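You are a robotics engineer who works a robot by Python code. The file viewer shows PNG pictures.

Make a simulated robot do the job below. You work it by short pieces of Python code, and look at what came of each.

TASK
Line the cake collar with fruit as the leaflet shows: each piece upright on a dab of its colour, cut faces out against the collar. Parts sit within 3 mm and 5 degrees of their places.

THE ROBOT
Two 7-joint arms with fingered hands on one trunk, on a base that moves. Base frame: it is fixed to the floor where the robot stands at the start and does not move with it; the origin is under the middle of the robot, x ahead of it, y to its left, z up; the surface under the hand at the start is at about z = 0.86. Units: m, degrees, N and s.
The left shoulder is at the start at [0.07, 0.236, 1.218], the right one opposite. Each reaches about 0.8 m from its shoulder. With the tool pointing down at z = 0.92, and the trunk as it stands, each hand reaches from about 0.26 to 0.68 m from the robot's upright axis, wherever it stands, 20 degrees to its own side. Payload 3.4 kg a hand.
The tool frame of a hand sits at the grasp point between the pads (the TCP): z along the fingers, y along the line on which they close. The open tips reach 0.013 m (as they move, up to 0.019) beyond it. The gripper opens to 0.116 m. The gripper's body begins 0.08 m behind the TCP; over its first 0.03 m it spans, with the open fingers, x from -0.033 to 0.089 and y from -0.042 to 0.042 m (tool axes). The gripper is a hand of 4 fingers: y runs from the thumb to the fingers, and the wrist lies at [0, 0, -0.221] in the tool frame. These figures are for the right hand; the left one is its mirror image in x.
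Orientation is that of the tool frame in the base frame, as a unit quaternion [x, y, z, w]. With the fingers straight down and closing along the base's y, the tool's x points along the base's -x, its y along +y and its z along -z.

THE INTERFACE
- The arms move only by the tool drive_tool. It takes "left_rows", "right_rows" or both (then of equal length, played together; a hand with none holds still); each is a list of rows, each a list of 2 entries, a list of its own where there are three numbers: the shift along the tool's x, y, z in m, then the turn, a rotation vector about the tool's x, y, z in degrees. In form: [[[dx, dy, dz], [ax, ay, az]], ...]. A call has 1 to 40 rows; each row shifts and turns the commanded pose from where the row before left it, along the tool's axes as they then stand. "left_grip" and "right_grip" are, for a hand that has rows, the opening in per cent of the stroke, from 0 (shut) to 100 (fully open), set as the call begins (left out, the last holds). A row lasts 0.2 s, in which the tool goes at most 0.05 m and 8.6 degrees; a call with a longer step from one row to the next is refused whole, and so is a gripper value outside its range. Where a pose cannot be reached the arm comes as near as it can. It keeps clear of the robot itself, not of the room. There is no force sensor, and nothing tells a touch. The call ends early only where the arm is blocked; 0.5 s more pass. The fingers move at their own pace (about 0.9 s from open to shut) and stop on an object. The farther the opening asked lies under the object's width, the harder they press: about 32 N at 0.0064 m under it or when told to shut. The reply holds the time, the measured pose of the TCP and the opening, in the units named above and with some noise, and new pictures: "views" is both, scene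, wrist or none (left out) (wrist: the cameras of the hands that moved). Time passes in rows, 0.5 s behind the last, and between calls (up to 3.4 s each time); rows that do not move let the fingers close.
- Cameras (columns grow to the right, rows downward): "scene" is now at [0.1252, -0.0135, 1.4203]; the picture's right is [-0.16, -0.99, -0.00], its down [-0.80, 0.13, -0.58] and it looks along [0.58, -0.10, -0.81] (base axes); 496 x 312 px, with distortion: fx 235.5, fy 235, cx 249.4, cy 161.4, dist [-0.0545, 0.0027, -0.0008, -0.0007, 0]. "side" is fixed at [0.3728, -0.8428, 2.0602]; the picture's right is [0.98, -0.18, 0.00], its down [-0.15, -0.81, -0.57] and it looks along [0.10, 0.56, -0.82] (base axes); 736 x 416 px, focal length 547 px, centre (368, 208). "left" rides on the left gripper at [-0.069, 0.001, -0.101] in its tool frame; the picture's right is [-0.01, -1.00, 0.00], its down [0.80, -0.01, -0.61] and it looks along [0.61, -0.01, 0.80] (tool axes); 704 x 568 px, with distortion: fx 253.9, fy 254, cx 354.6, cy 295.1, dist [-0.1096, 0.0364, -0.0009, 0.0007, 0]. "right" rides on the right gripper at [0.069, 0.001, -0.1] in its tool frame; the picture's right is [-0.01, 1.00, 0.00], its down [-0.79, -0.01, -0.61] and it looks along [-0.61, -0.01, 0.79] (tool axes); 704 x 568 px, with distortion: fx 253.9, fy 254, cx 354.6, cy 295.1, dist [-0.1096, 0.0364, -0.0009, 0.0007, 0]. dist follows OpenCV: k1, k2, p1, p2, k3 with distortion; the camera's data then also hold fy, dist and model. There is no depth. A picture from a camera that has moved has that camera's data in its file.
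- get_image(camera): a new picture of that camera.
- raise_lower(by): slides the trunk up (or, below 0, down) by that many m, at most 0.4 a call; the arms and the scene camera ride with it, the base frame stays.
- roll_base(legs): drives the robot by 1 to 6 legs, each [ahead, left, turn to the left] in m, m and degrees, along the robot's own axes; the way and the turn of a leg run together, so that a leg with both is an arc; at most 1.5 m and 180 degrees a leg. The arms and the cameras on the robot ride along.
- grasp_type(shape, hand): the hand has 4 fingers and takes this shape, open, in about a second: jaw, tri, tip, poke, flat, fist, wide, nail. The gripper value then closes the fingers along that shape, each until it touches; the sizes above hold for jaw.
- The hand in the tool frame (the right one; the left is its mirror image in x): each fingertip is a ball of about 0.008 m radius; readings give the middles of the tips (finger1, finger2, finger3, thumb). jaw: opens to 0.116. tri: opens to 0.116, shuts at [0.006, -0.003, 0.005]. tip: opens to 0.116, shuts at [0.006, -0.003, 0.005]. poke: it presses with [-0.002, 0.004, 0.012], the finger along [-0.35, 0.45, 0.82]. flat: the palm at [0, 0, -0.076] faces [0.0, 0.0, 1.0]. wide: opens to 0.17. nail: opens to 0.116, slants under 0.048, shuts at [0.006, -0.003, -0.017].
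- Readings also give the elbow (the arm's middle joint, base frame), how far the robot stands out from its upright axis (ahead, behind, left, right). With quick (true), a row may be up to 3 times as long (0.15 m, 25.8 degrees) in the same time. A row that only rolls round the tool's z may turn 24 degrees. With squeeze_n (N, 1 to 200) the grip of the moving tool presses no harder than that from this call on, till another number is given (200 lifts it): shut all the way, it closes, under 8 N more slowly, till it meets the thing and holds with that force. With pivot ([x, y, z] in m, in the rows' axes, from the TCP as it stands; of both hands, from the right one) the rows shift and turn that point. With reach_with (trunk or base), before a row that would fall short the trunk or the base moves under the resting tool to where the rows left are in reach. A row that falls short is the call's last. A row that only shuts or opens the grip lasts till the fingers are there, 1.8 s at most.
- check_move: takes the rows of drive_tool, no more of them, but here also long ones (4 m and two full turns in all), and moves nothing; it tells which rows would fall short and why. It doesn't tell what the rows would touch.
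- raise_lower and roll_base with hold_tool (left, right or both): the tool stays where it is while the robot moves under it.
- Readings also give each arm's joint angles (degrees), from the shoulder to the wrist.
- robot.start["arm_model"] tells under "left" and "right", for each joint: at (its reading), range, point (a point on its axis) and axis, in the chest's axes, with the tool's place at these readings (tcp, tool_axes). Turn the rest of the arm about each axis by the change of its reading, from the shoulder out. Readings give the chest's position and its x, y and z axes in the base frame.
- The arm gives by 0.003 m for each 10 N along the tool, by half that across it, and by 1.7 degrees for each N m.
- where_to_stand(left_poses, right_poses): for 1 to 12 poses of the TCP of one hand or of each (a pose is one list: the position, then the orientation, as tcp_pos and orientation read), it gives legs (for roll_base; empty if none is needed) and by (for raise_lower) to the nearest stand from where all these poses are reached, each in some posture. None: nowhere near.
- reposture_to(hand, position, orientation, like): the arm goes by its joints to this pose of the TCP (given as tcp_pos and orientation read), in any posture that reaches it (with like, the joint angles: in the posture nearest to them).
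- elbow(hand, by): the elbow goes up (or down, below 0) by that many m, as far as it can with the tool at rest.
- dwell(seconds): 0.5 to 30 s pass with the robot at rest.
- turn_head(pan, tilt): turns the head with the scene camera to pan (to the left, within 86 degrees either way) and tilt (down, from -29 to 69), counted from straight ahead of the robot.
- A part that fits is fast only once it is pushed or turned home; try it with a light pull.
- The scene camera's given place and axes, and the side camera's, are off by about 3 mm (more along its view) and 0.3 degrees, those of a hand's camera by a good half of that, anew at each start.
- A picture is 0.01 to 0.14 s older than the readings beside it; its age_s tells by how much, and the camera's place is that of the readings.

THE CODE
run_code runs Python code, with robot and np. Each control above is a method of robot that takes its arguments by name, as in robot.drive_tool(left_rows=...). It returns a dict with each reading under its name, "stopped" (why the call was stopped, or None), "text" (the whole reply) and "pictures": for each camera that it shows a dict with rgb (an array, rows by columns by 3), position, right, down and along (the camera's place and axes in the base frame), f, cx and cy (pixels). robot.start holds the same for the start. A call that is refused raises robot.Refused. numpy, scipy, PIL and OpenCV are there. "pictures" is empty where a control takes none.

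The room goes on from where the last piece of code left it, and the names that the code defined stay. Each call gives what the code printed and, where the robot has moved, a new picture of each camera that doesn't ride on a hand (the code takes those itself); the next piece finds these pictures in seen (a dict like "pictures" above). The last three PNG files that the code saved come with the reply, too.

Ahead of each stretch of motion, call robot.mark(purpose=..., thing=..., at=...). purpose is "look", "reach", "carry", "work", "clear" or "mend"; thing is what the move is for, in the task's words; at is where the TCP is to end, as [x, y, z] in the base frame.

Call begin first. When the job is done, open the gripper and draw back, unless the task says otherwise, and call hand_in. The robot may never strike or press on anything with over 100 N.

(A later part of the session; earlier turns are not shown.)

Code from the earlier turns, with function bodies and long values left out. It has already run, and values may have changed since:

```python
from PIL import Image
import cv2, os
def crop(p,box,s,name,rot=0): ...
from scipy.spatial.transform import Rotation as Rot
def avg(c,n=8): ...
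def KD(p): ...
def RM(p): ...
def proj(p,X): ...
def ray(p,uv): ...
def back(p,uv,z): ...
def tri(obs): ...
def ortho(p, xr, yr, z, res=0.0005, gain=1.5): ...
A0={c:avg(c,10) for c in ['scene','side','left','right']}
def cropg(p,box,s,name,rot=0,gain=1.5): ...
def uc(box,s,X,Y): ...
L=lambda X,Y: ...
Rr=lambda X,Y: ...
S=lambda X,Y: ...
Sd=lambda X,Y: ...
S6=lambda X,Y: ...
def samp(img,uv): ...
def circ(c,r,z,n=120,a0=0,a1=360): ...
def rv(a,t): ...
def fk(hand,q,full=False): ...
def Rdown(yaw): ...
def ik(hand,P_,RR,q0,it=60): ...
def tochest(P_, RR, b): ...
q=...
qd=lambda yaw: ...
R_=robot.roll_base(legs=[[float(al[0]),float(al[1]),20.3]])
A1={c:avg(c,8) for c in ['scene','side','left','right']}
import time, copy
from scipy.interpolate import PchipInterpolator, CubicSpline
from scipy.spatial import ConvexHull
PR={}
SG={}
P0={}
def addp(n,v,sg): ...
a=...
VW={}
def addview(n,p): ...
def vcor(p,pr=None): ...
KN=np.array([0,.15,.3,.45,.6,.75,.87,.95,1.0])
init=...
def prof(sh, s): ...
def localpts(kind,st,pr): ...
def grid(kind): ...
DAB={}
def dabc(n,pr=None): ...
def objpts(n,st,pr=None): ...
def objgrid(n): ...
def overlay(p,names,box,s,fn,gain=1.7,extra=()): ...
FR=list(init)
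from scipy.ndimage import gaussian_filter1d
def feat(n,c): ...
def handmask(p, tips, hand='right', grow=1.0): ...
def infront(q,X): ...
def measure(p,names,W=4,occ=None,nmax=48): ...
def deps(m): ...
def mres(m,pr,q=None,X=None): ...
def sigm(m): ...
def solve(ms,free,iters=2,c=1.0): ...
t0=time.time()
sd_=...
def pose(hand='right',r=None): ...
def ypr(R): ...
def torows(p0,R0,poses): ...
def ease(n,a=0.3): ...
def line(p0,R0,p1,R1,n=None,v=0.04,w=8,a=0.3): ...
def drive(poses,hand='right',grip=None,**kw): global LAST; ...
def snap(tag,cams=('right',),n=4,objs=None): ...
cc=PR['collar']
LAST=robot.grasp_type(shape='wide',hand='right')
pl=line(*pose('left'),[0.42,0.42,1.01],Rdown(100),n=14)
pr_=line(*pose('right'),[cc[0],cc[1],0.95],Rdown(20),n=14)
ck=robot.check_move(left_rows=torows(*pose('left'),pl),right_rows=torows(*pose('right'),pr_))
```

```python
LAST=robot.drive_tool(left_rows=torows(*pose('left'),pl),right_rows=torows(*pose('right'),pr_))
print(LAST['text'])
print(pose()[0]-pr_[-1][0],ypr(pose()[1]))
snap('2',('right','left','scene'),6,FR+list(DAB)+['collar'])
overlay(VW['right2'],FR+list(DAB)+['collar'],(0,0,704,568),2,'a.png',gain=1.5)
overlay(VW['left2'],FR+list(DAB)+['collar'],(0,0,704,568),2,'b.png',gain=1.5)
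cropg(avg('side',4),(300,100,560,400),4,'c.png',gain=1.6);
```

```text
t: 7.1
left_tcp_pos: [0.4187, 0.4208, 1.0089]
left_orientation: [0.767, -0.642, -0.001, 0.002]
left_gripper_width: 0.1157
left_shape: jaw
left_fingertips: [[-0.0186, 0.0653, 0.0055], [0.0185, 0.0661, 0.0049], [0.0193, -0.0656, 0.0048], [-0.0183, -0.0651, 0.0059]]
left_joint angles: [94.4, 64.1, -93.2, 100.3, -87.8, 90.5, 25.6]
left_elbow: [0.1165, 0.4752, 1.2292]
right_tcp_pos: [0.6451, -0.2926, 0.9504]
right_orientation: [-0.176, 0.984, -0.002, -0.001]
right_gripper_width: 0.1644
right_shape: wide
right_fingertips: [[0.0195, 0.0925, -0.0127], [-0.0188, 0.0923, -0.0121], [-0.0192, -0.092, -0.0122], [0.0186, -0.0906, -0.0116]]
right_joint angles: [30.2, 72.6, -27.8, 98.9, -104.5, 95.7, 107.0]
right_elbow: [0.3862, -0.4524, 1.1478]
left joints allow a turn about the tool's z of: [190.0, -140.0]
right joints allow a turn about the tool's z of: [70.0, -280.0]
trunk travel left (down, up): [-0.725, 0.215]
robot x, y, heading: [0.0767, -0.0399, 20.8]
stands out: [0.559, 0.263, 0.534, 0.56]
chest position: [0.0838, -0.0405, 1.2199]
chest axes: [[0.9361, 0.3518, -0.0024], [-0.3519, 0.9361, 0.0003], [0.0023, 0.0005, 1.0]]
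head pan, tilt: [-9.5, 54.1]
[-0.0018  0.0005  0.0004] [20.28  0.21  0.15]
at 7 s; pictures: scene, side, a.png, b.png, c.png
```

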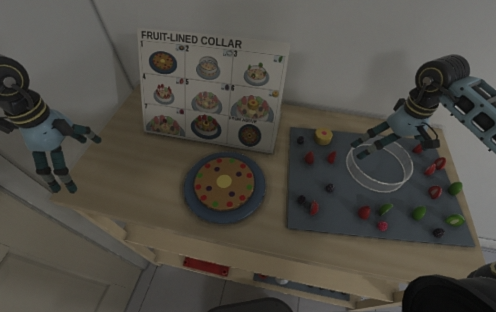

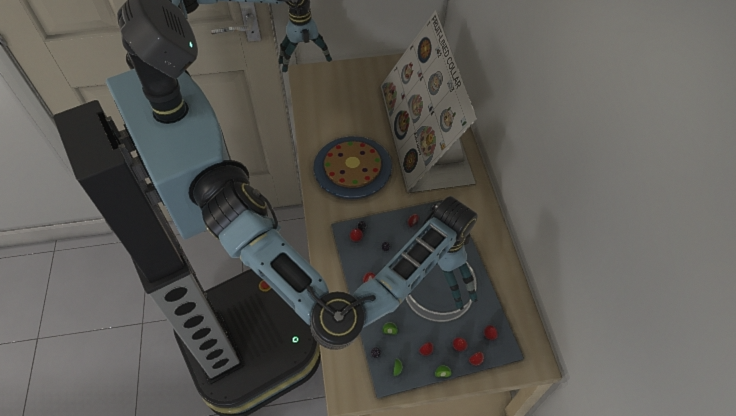

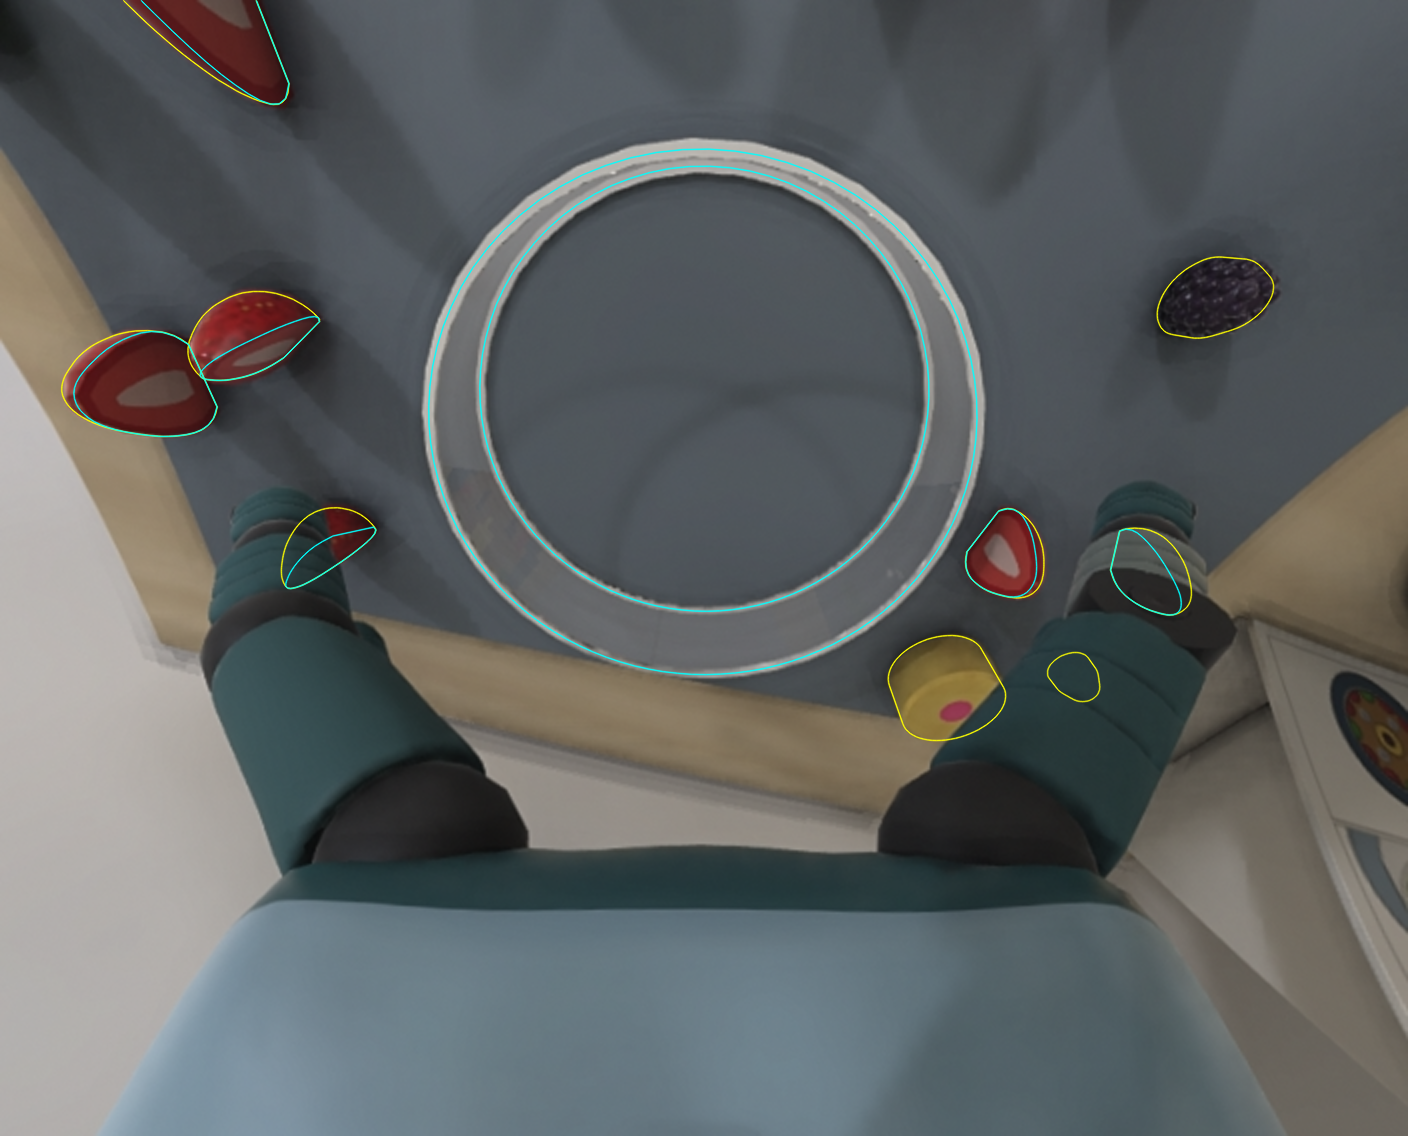

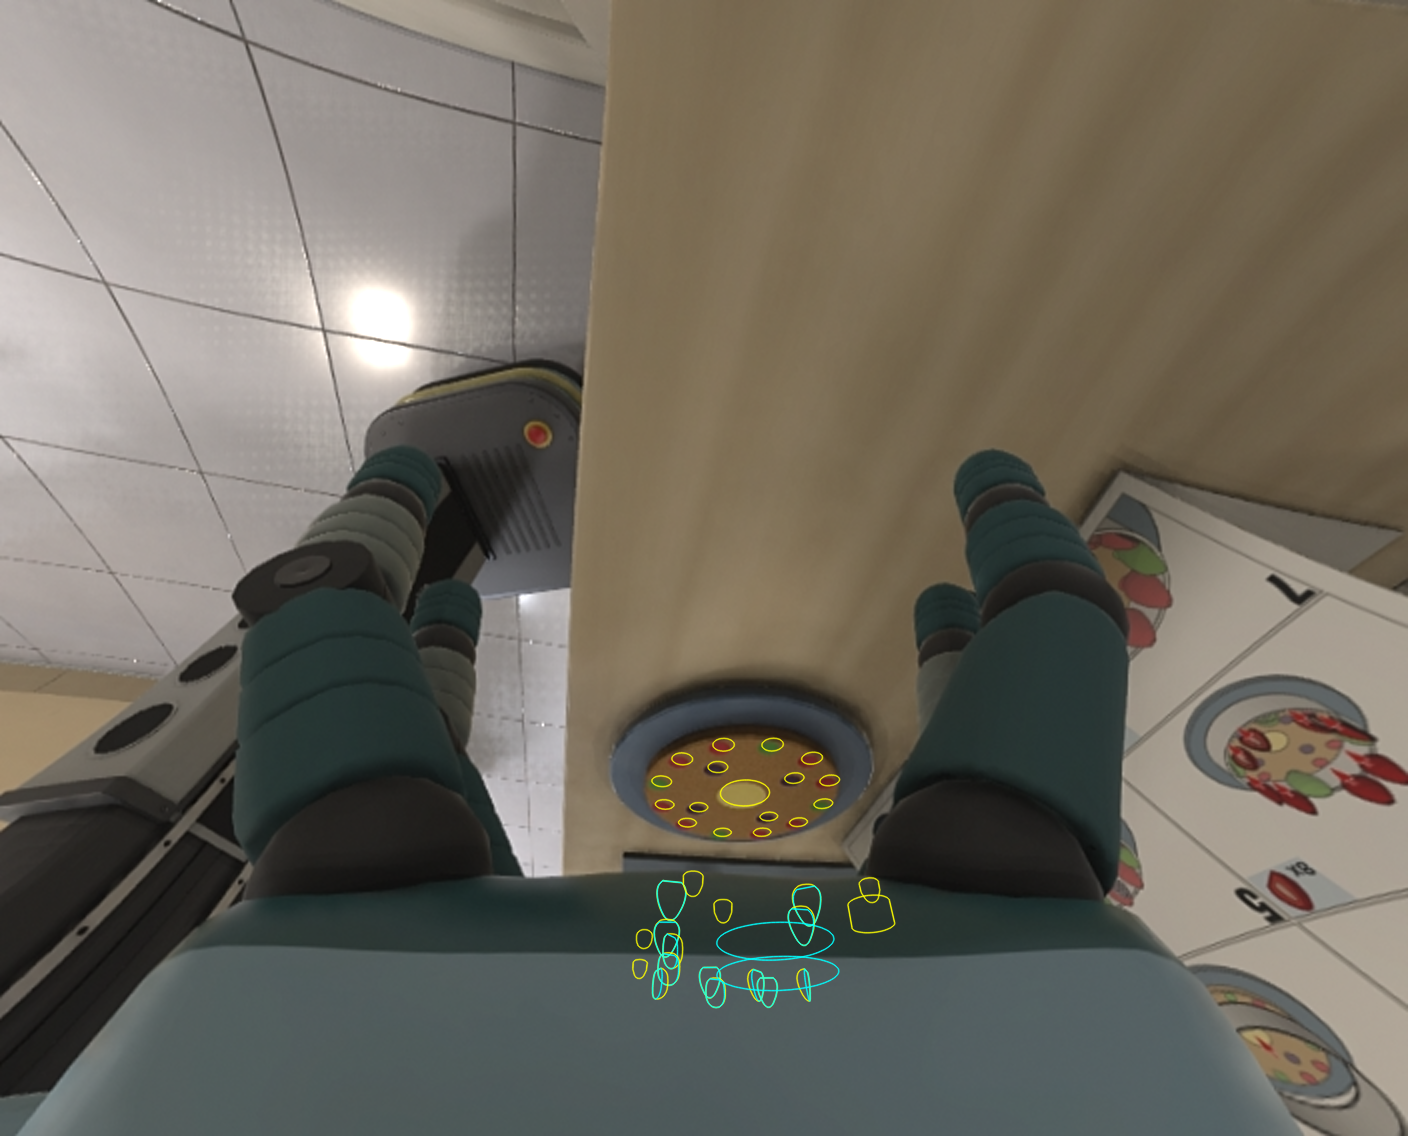

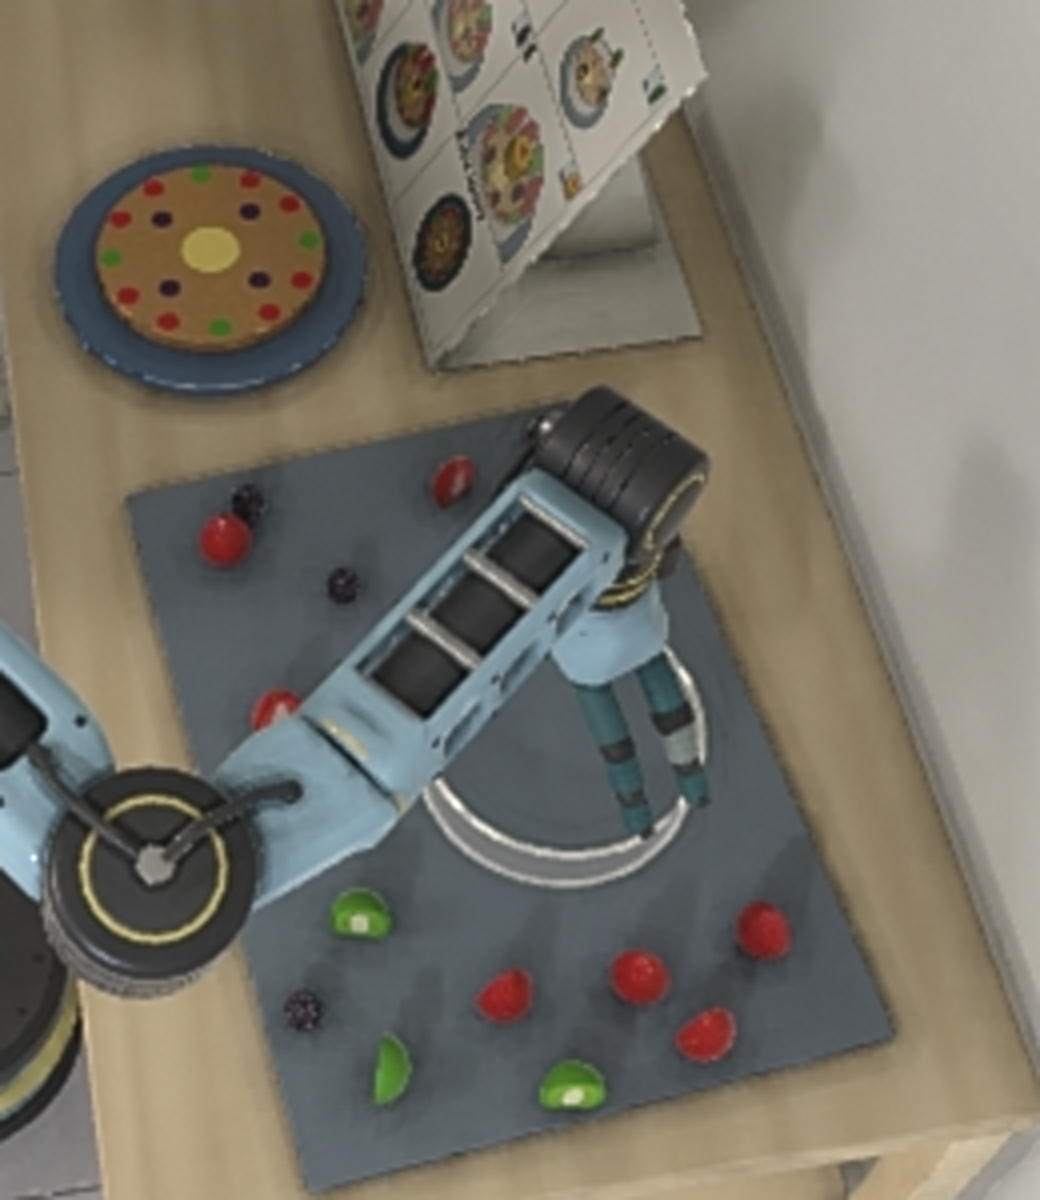

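```python
def refit(views=None,free=None,sched=((4,1.5),(3,1),(2.5,.7)),show=True):
    views=views or list(VW)
    for W,c in sched:
        ms=sum([measure(VW[n],VW[n]['objs'],W) for n in views],[])
        s_=solve(ms,free or list(PR),1,c)
    if show:
        for n in views:
            r=[m['r'] for m in ms if m['view']==n]
            if r: r=np.concatenate(r);print(n,len(r),round(float(np.median(np.abs(r))),2),end=' | ')
        print()
    return ms,s_
VW['left2']['objs']=list(DAB)
VW['scene2']['objs']=[k for k in VW['scene2']['objs'] if k not in('collar','S8','S7','S6')]
ms,s_=refit()
for k in ['cam_right','cam_left','v_right2','ztray','cake','caked','collar','shC','shS','shK']: print(k,PR[k],s_[k])
import matplotlib; matplotlib.use('Agg'); import matplotlib.pyplot as plt
fig,ax=plt.subplots(2,2,figsize=(14,9))
def radial(p,c,z,rs,angs):
    q=vcor(p);a=np.radians(np.array(angs))[:,None]
    X=np.stack([c[0]+rs*np.cos(a),c[1]+rs*np.sin(a),0*a*rs+z],-1);uv=proj(q,X)
    return np.stack([samp(p['f32'][...,k],uv) for k in range(3)],-1).mean(0)
rs=np.arange(0.074,0.090,0.0001)
for angs in [range(95,125,2),range(275,305,2),range(5,35,2),range(185,215,2)]:
    ax[0,0].plot(rs,radial(VW['right2'],PR['collar'],PR['ztray'][0]+0.042,rs,angs)[:,1],label=str(angs))
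    ax[0,1].plot(rs,radial(VW['right2'],PR['collar'],PR['ztray'][0],rs,angs)[:,1],label=str(angs))
for a in range(15,360,60):
    c=radial(VW['left1'],PR['cake'],PR['cake'][2]-.0004,rs,range(a-4,a+5));ax[1,0].plot(rs,c[:,0],label=str(a))
q=vcor(VW['left2']);zs=np.arange(0.86,0.89,0.0001);a=np.radians(np.arange(70,125,2))[:,None]
X=np.stack([PR['cake'][0]+.079*np.cos(a)+0*zs,PR['cake'][1]+.079*np.sin(a)+0*zs,0*a+zs],-1);uv=proj(q,X)
for k in range(3): ax[1,1].plot(zs,samp(VW['left2']['f32'][...,k],uv).mean(0))
for a_ in ax.ravel(): a_.grid();a_.legend()
fig.savefig('a.png');plt.close(fig)
cropg(VW['left2'],(295,330,445,430),8,'b.png',gain=2.2,rot=180)
cropg(VW['scene2'],(130,20,300,160),8,'c.png',gain=1.7);
```

```text
scene0 581 0.18 | side0 607 0.14 | left0 593 0.08 | right0 698 0.09 | scene1 623 0.21 | left1 814 0.08 | right1 940 0.09 | right2 423 0.31 | left2 176 0.09 | scene2 431 0.19 | 
cam_right [ 0.0004  0.0008 -0.0006  0.0014 -0.0005 -0.0005] [0.001  0.001  0.0011 0.001  0.0012 0.0014]
cam_left [ 0.0027  0.0013  0.0045 -0.0002 -0.0005 -0.0011] [0.0007 0.0009 0.0011 0.0011 0.0013 0.0014]
v_right2 [ 0.0001 -0.0002 -0.0003  0.0011 -0.0009 -0.0009] [0.0003 0.0003 0.0003 0.0009 0.0008 0.0007]
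ztray [0.8677] [0.0013]
cake [ 0.5048  0.1176  0.886  -0.0661] [0.0007 0.0006 0.0012 0.0016]
caked [0.0689 0.0691 0.044  0.0077 0.0075 0.0199] [0.0001 0.0001 0.0001 0.     0.     0.0001]
collar [ 0.6465 -0.2945] [0.0011 0.0011]
shC [0.0823 0.0009 0.0417] [0.0001 0.0002 0.0002]
shS [0.0411 0.9799 0.0111 0.0155 0.0164 0.0154 0.0137 0.0107 0.0079 0.0051 0.0006] [0.0004 0.0081 0.0003 0.0001 0.0001 0.0001 0.0001 0.0002 0.0002 0.0004 0.0019]
shK [0.0397 1.0031 0.0091 0.0148 0.0162 0.0166 0.0163 0.0149 0.012  0.0083 0.0005] [0.0004 0.0104 0.001  0.0002 0.0001 0.0002 0.0001 0.0002 0.0003 0.0006 0.002 ]
Traceback (most recent call last):
  File "code15", line 17, in <module>
    import matplotlib; matplotlib.use('Agg'); import matplotlib.pyplot as plt
    ^^^^^^^^^^^^^^^^^
ModuleNotFoundError: No module named 'matplotlib'
at 7 s; pictures: none, as the robot has not moved
```

```python
def radial(p,c,z,rs,angs):
    q=vcor(p);a=np.radians(np.array(angs))[:,None]
    X=np.stack([c[0]+rs*np.cos(a),c[1]+rs*np.sin(a),0*a*rs+z],-1);uv=proj(q,X)
    return np.stack([samp(p['f32'][...,k],uv) for k in range(3)],-1).mean(0)
rs=np.arange(0.076,0.0881,0.0005)
np.set_printoptions(linewidth=220)
print(np.round(rs*1e3,1))
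for z in (0.0425,0.0):
  print('z',z)
  for angs in [range(95,125,2),range(275,305,2),range(5,35,2),range(185,215,2)]:
    print(angs[0],radial(VW['right2'],PR['collar'],PR['ztray'][0]+z,rs,angs)[:,1].round().astype(int))
print('sponge')
for a in range(15,360,60):
    print(a,radial(VW['left1'],PR['cake'],PR['cake'][2]-.0004,rs,range(a-4,a+5))[:,0].round().astype(int))
q=vcor(VW['left2']);zs=np.arange(0.862,0.89,0.001);a=np.radians(np.arange(70,125,2))[:,None]
X=np.stack([PR['cake'][0]+.079*np.cos(a)+0*zs,PR['cake'][1]+.079*np.sin(a)+0*zs,0*a+zs],-1);uv=proj(q,X)
print(np.round(zs*1e3).astype(int))
for k in range(3): print(samp(VW['left2']['f32'][...,k],uv).mean(0).round().astype(int))
cropg(VW['left2'],(295,330,445,430),8,'b.png',gain=2.2,rot=180)
cropg(VW['scene2'],(130,20,300,160),8,'c.png',gain=1.7);
```

```text
[76.  76.5 77.  77.5 78.  78.5 79.  79.5 80.  80.5 81.  81.5 82.  82.5 83.  83.5 84.  84.5 85.  85.5 86.  86.5 87.  87.5 88. ]
z 0.0425
95 [ 64  64  64  63  63  62  66  77  93 105 108 108 108 108 108 100  76  52  44  44  45  45  45  45  46]
275 [ 64  63  63  62  62  62  63  70  86 104 113 114 114 114 106  83  58  50  50  51  52  52  53  53  54]
5 [69 69 70 73 77 81 84 88 91 94 95 95 93 88 77 64 58 56 56 57 59 60 61 62 62]
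185 [ 47  40  38  53  97 113 110 109 105  96 111 121 120 121 121 121  96  56  54  55  56  57  58  58  57]
z 0.0
95 [ 55  54  53  52  51  50  49  49  49  55  68  87  99 104 104 103 100  91  78  70  67  67  67  67  67]
275 [ 55  54  53  52  51  49  48  47  48  55  73  92 103 105 105 104  98  85  72  67  66  66  67  67  67]
5 [ 52  52  52  52  51  52  52  54  59  65  74  84  93  98 100  98  94  88  81  75  71  69  69  69  69]
185 [ 56  55  54  52  51  49  43  39  36  40  77 112 113 111 110 109 105  96 106 118 120 120 121 121 121]
sponge
15 [72 70 69 66 63 55 42 30 24 23 24 26 27 28 29 30 31 31 32 32 33 34 34 35 36]
75 [73 71 67 63 58 52 44 34 25 20 19 19 20 22 23 25 26 27 27 28 29 30 30 30 30]
135 [75 73 70 66 60 53 45 37 30 26 23 23 23 24 25 26 28 30 32 33 33 33 33 33 33]
195 [78 77 74 70 63 56 48 42 37 34 32 31 31 32 33 34 35 35 36 36 37 37 37 37 38]
255 [81 80 79 76 71 64 56 49 44 41 39 38 38 39 40 41 42 42 43 43 43 44 44 44 44]
315 [78 78 78 75 69 59 49 41 36 34 33 34 35 35 36 37 38 38 38 38 39 39 39 40 40]
[862 863 864 865 866 867 868 869 870 871 872 873 874 875 876 877 878 879 880 881 882 883 884 885 886 887 888 889 890]
[37 36 35 34 33 32 31 30 29 28 27 25 23 23 24 26 28 28 29 30 33 38 45 52 56 62 67 69 69]
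[40 39 38 37 35 34 33 32 30 29 27 24 21 19 19 20 21 21 21 21 23 27 33 37 41 45 49 51 51]
[44 43 41 40 39 37 36 34 32 30 27 23 19 16 14 14 14 14 13 13 13 15 19 22 23 26 30 31 30]
at 7 s; pictures: b.png, c.png
```

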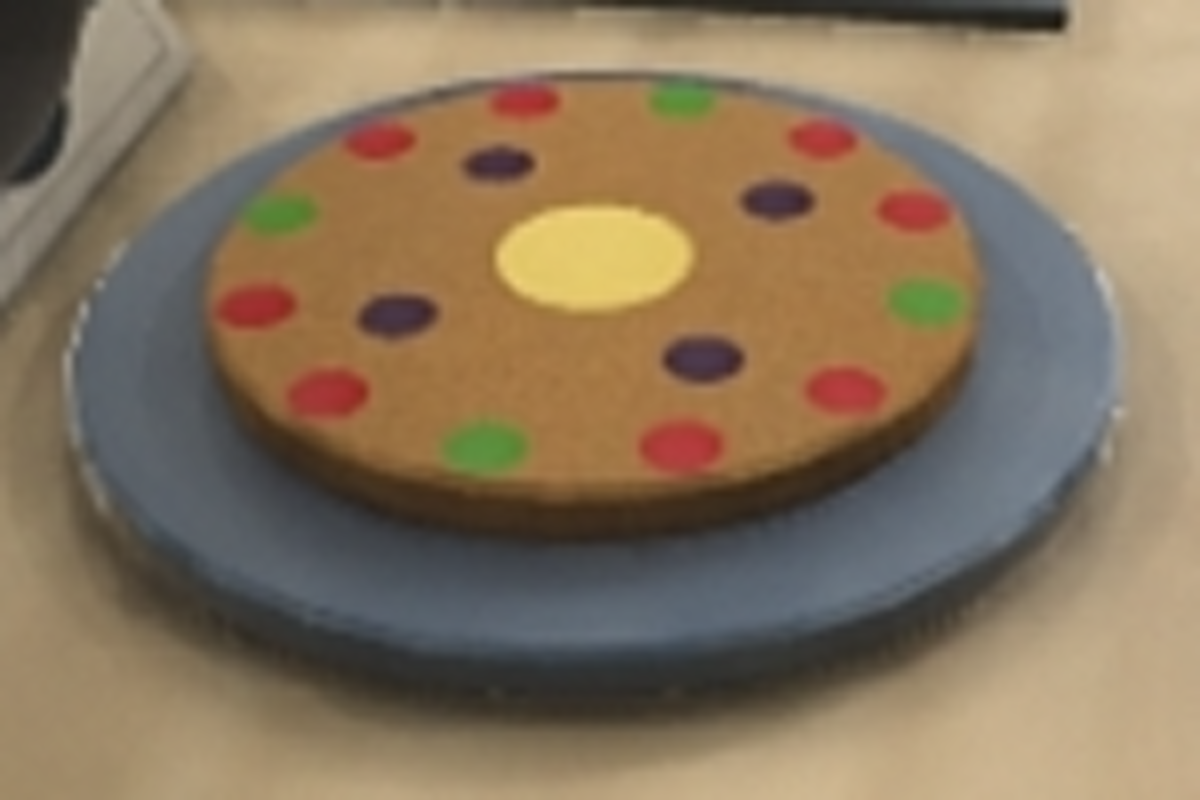

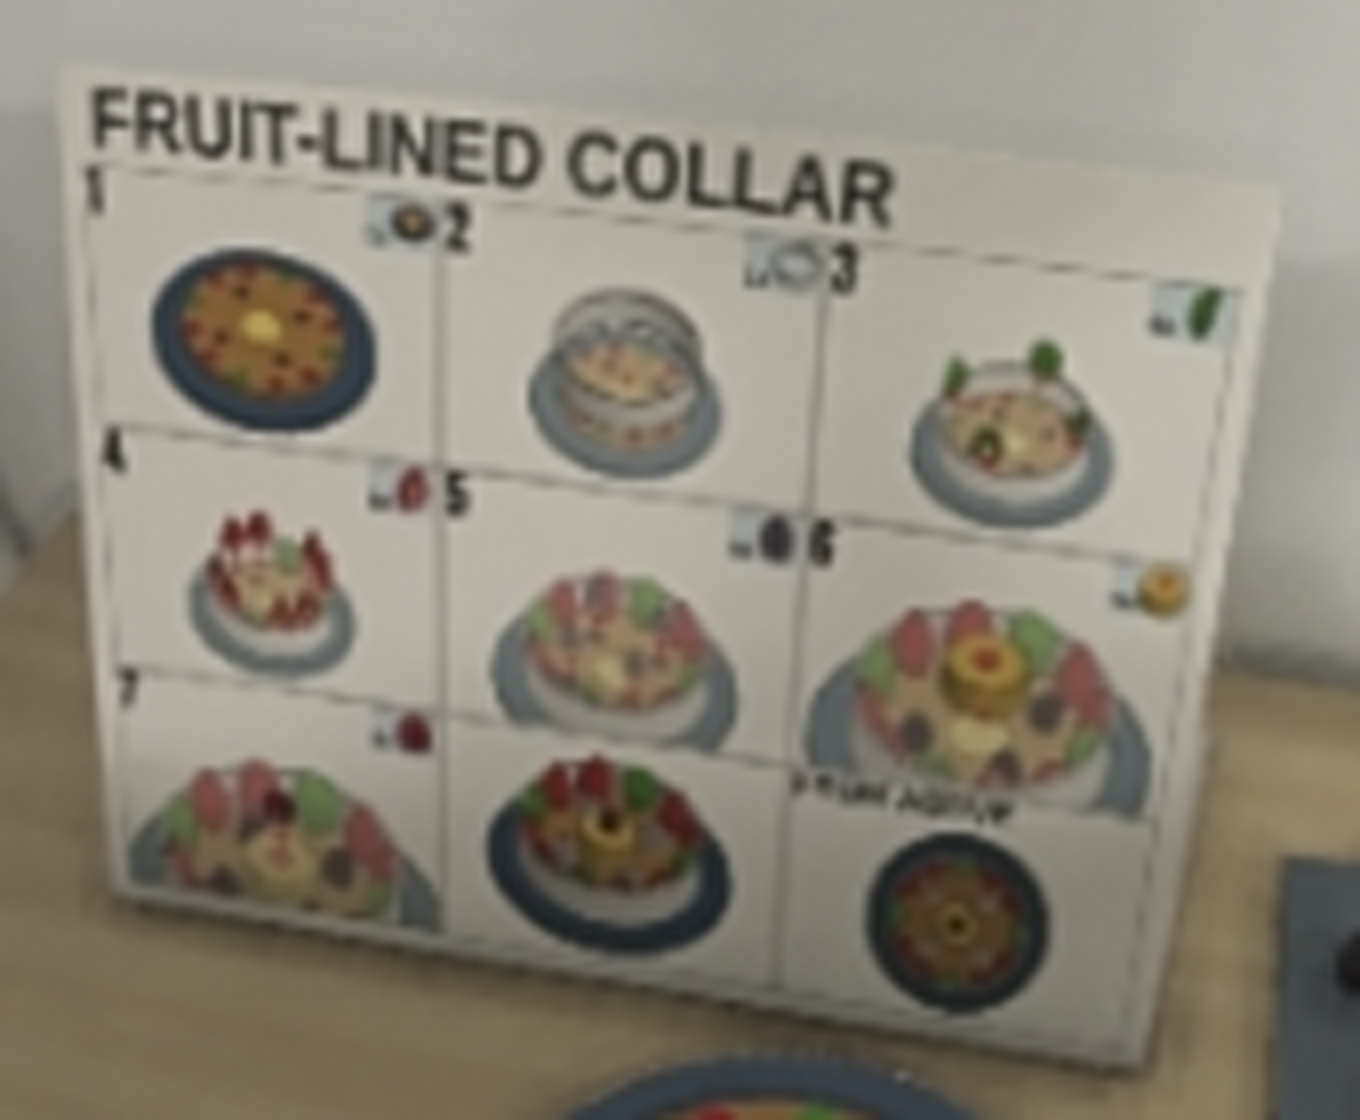

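```python
q=vcor(VW['right2']);p2=dict(VW['right2']);p2['name']='x';q0=vcor(p2)
cc=PR['collar'].copy()
robot.mark(purpose='reach',thing='cake collar',at=[cc[0],cc[1],0.902])
drive(line(*pose(),[cc[0],cc[1],0.902],Rdown(20),n=6),grip=66)
print(LAST['right_fingertips'])
snap('3',('right',),4,FR+['collar'])
overlay(VW['right3'],FR+['collar'],(0,0,704,568),2,'a.png',gain=1.5);
```

```text
t 8.6 stop None p [ 0.6465 -0.2939  0.9019] err mm [-0.   0.6 -0.1] ypr [20.15 -0.27  0.19] errdeg [0.19 0.27 0.15] w 0.1124 q [26.3, 70.7, -30.1, 95.8, -107.0, 89.3, 105.5]
[[0.0188, 0.063, 0.0051], [-0.0188, 0.0631, 0.005], [-0.0187, -0.0633, 0.005], [0.0189, -0.0645, 0.0057]]
at 9 s; pictures: scene, side, a.png
```

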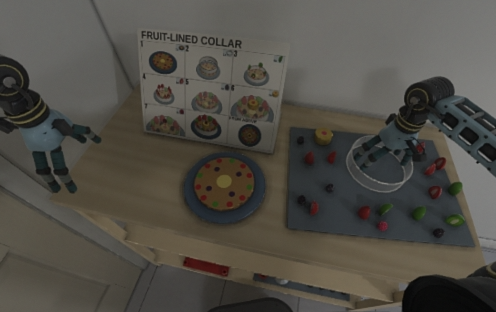

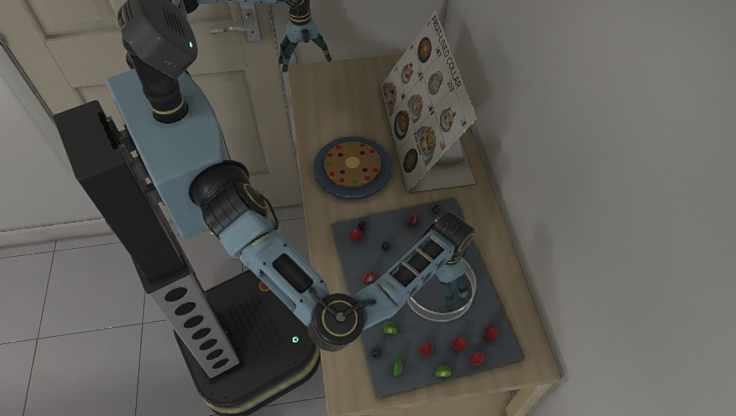

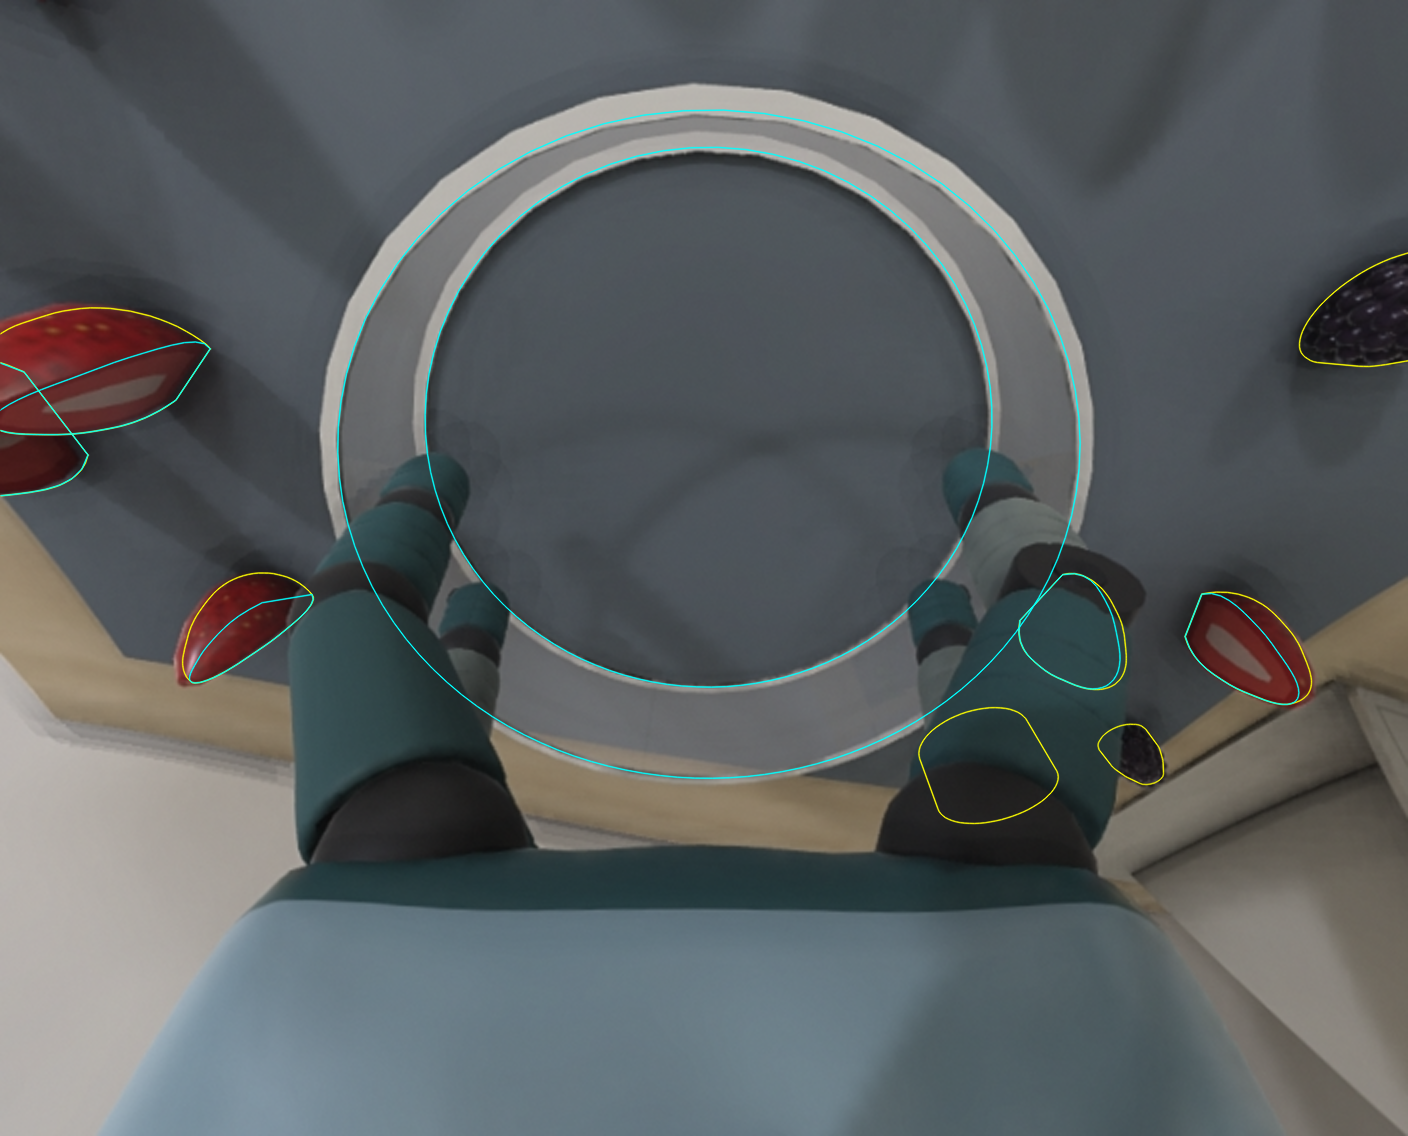

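```python
ms,s_=refit(sched=((7,3),(5,1.5),(4,1),(4,.7)))
for k in ['cam_right','v_right2','v_right3','ztray','cake','collar','shC','shS']: print(k,PR[k],s_[k])
rs=np.arange(0.076,0.0881,0.0005);print(np.round(rs*1e3,1))
for z in (PR['shC'][2]+.001,):
  for angs in [range(120,150,2),range(250,280,2),range(5,35,2),range(185,215,2)]:
    print(angs[0],radial(VW['right3'],PR['collar'],PR['ztray'][0]+z,rs,angs)[:,1].round().astype(int))
overlay(VW['right3'],FR+['collar'],(0,0,704,430),2,'a.png',gain=1.5)
p,R=pose()
robot.mark(purpose='reach',thing='cake collar',at=list(p))
drive([(p,R)],grip=76);print(LAST['right_fingertips'])
snap('4',('right',),4,[])
overlay(VW['right4'],['collar'],(100,0,604,430),2.5,'b.png',gain=1.5);
```

```text
scene0 580 0.18 | side0 606 0.16 | left0 592 0.09 | right0 694 0.12 | scene1 632 0.21 | left1 816 0.09 | right1 934 0.15 | right2 435 0.35 | left2 170 0.09 | scene2 431 0.19 | right3 267 0.23 | 
cam_right [ 0.0012  0.0007 -0.0006  0.002   0.0004  0.0004] [0.001  0.001  0.0011 0.0008 0.0011 0.0013]
v_right2 [ 0.0001 -0.     -0.0005  0.0011 -0.002   0.0004] [0.0003 0.0003 0.0002 0.0008 0.0007 0.0007]
v_right3 [ 0.0002 -0.0005  0.0005  0.0007  0.002  -0.0003] [0.0003 0.0003 0.0003 0.0008 0.0007 0.0006]
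ztray [0.8682] [0.0012]
cake [ 0.5043  0.1179  0.8868 -0.0661] [0.0007 0.0006 0.0012 0.0016]
collar [ 0.6461 -0.2935] [0.001 0.001]
shC [0.0822 0.0006 0.0413] [0.0001 0.0002 0.0002]
shS [0.0408 0.9836 0.0114 0.0153 0.0164 0.0154 0.0137 0.0107 0.0081 0.0051 0.0036] [0.0002 0.0071 0.0002 0.0001 0.0001 0.0001 0.0001 0.0001 0.0001 0.0003 0.0003]
[76.  76.5 77.  77.5 78.  78.5 79.  79.5 80.  80.5 81.  81.5 82.  82.5 83.  83.5 84.  84.5 85.  85.5 86.  86.5 87.  87.5 88. ]
120 [ 68  68  68  67  67  67  67  67  66  65  77  99 101 102 104 105  99  68  53  54  55  55  55  55  55]
250 [ 65  65  66  66  66  66  66  65  59  53  76 109 112 112 113 113 104  65  50  51  51  51  51  51  51]
5 [82 81 79 77 76 78 82 86 91 94 95 95 92 88 85 83 81 81 81 82 82 82 82 83 83]
185 [ 42  38  51  91 114 113 110 102  90  89  89  87 120 120 120 120 120 121  66  55  55  56  57  58  58]
t 9.7 stop None p [ 0.6466 -0.2939  0.902 ] err mm [0.1 0.  0.1] ypr [20.28 -0.25  0.07] errdeg [ 0.02 -0.11  0.13] w 0.127 q [26.3, 70.7, -30.1, 95.8, -107.0, 89.2, 105.5]
[[0.0189, 0.0705, 0.002], [-0.0191, 0.0705, 0.0027], [-0.0188, -0.0694, 0.0021], [0.019, -0.0706, 0.0024]]
at 10 s; pictures: scene, side, a.png, b.png
```

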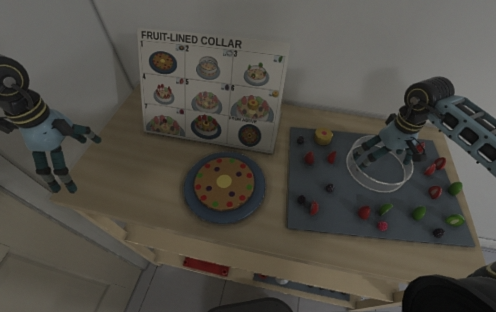

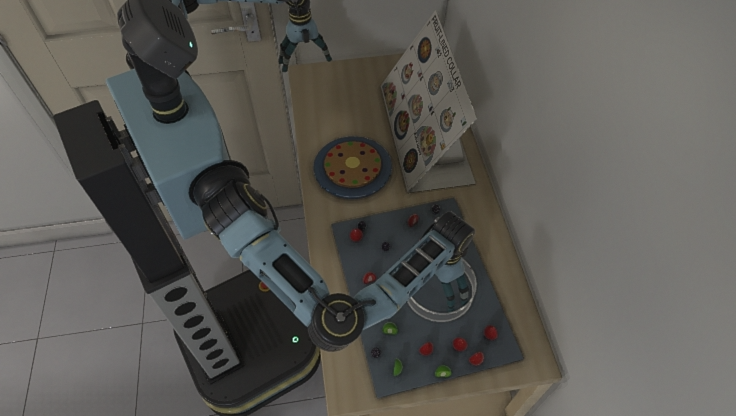

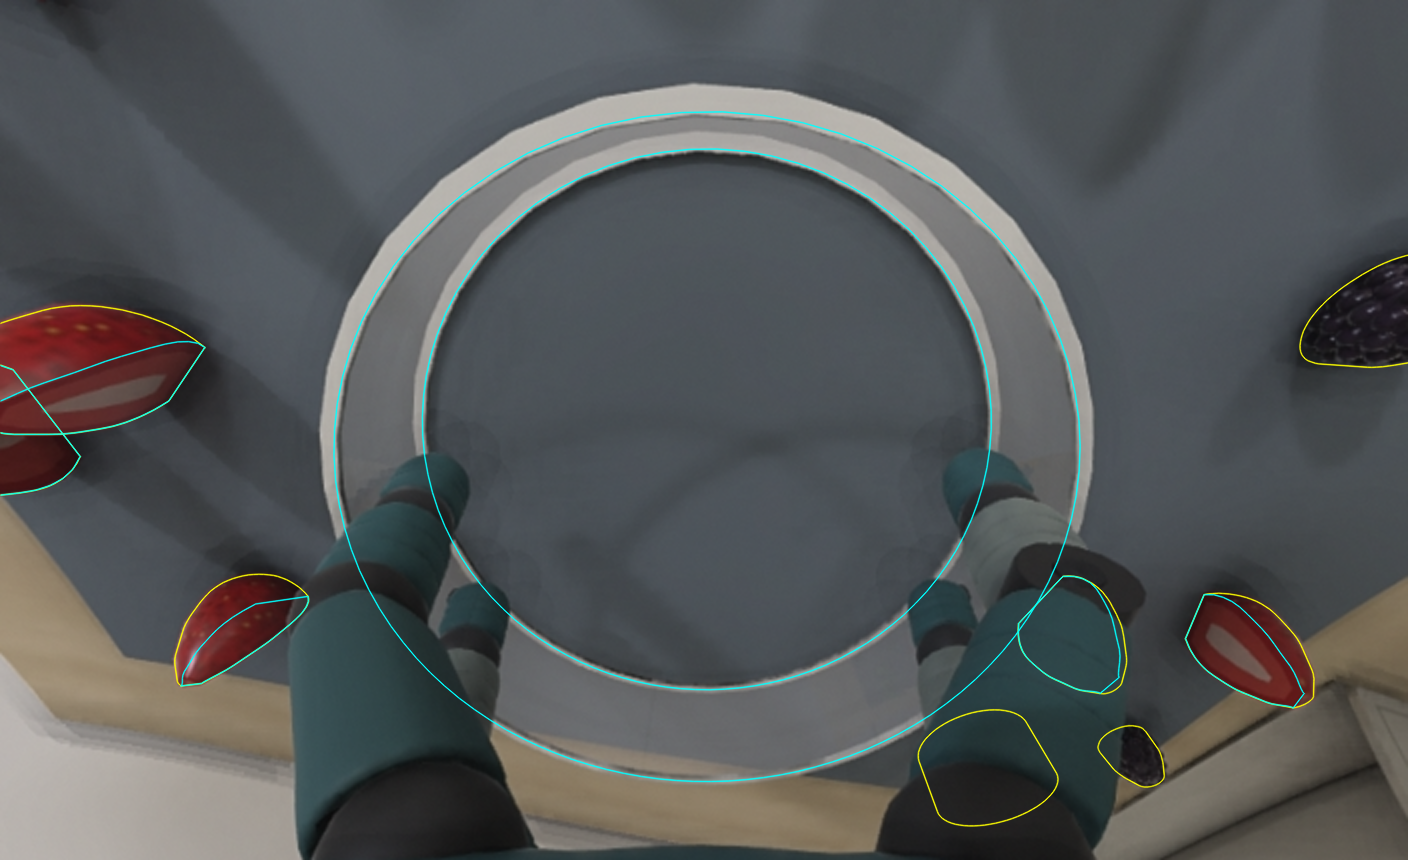

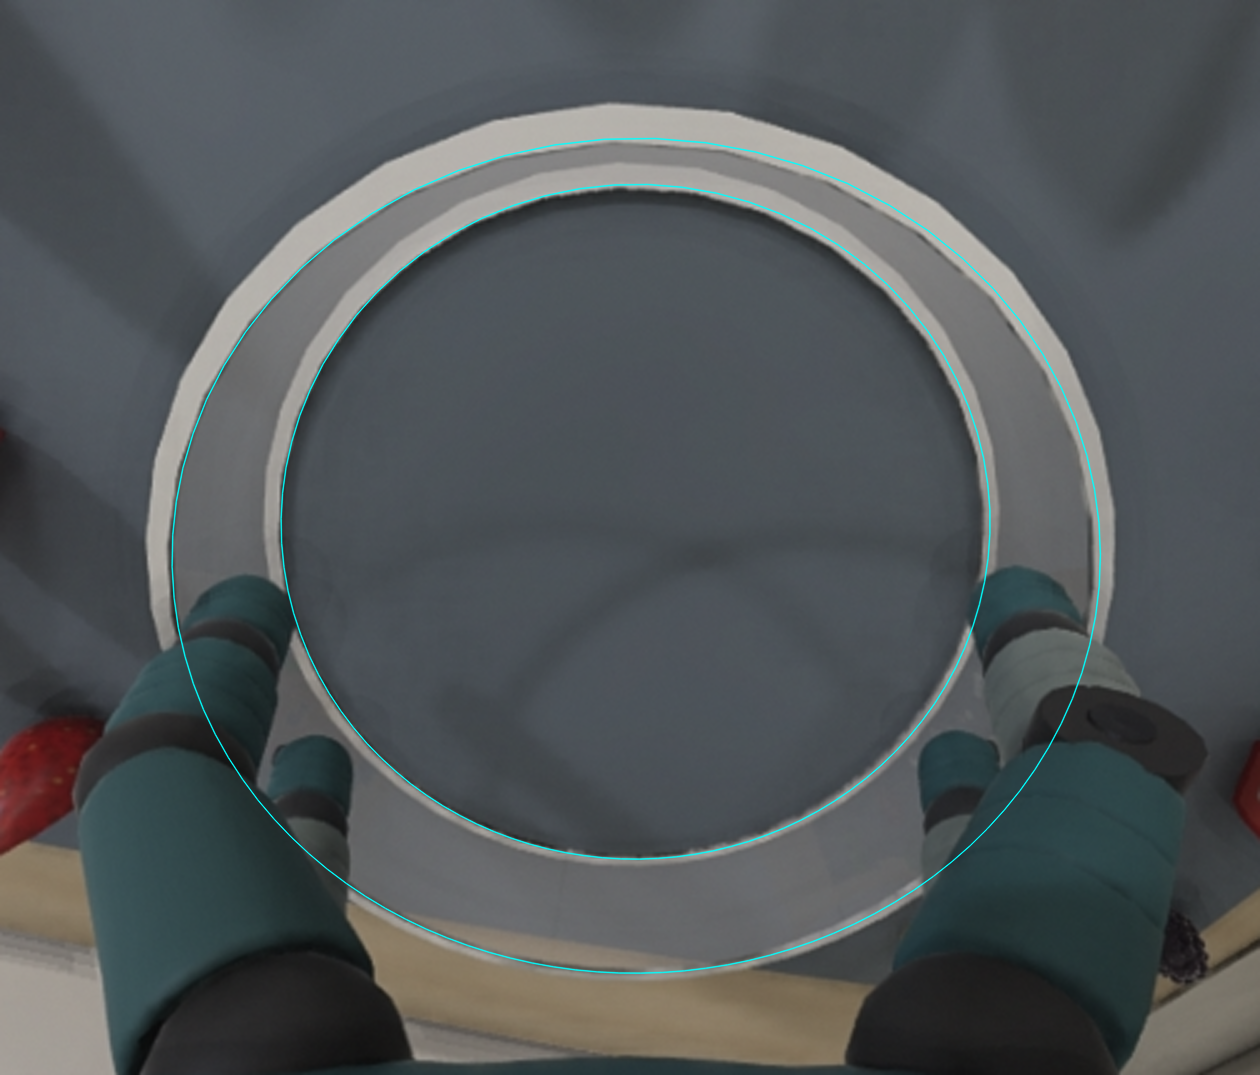

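```python
p,R=pose()
robot.mark(purpose='carry',thing='cake collar',at=[0.5043,0.118,0.925])
drive(line(p,R,p+[0,0,0.02],R,n=3));print(LAST['right_fingertips'])
snap('5',('right',),4,[])
d=np.abs(VW['right5']['f32']-VW['right4']['f32'])
cropg(VW['right5'],(100,0,604,430),2.5,'b.png',gain=1.5);
```

```text
t 11.0 stop None p [ 0.6471 -0.2938  0.9222] err mm [0.5 0.1 0.2] ypr [19.45 -0.36  0.05] errdeg [ 0.11  0.02 -0.83] w 0.1254 q [27.8, 71.6, -29.1, 97.0, -105.8, 91.8, 106.5]
[[0.0189, 0.0705, 0.002], [-0.0191, 0.0705, 0.0027], [-0.0188, -0.0694, 0.0021], [0.0175, -0.0709, 0.0022]]
at 11 s; pictures: scene, side, b.png
```

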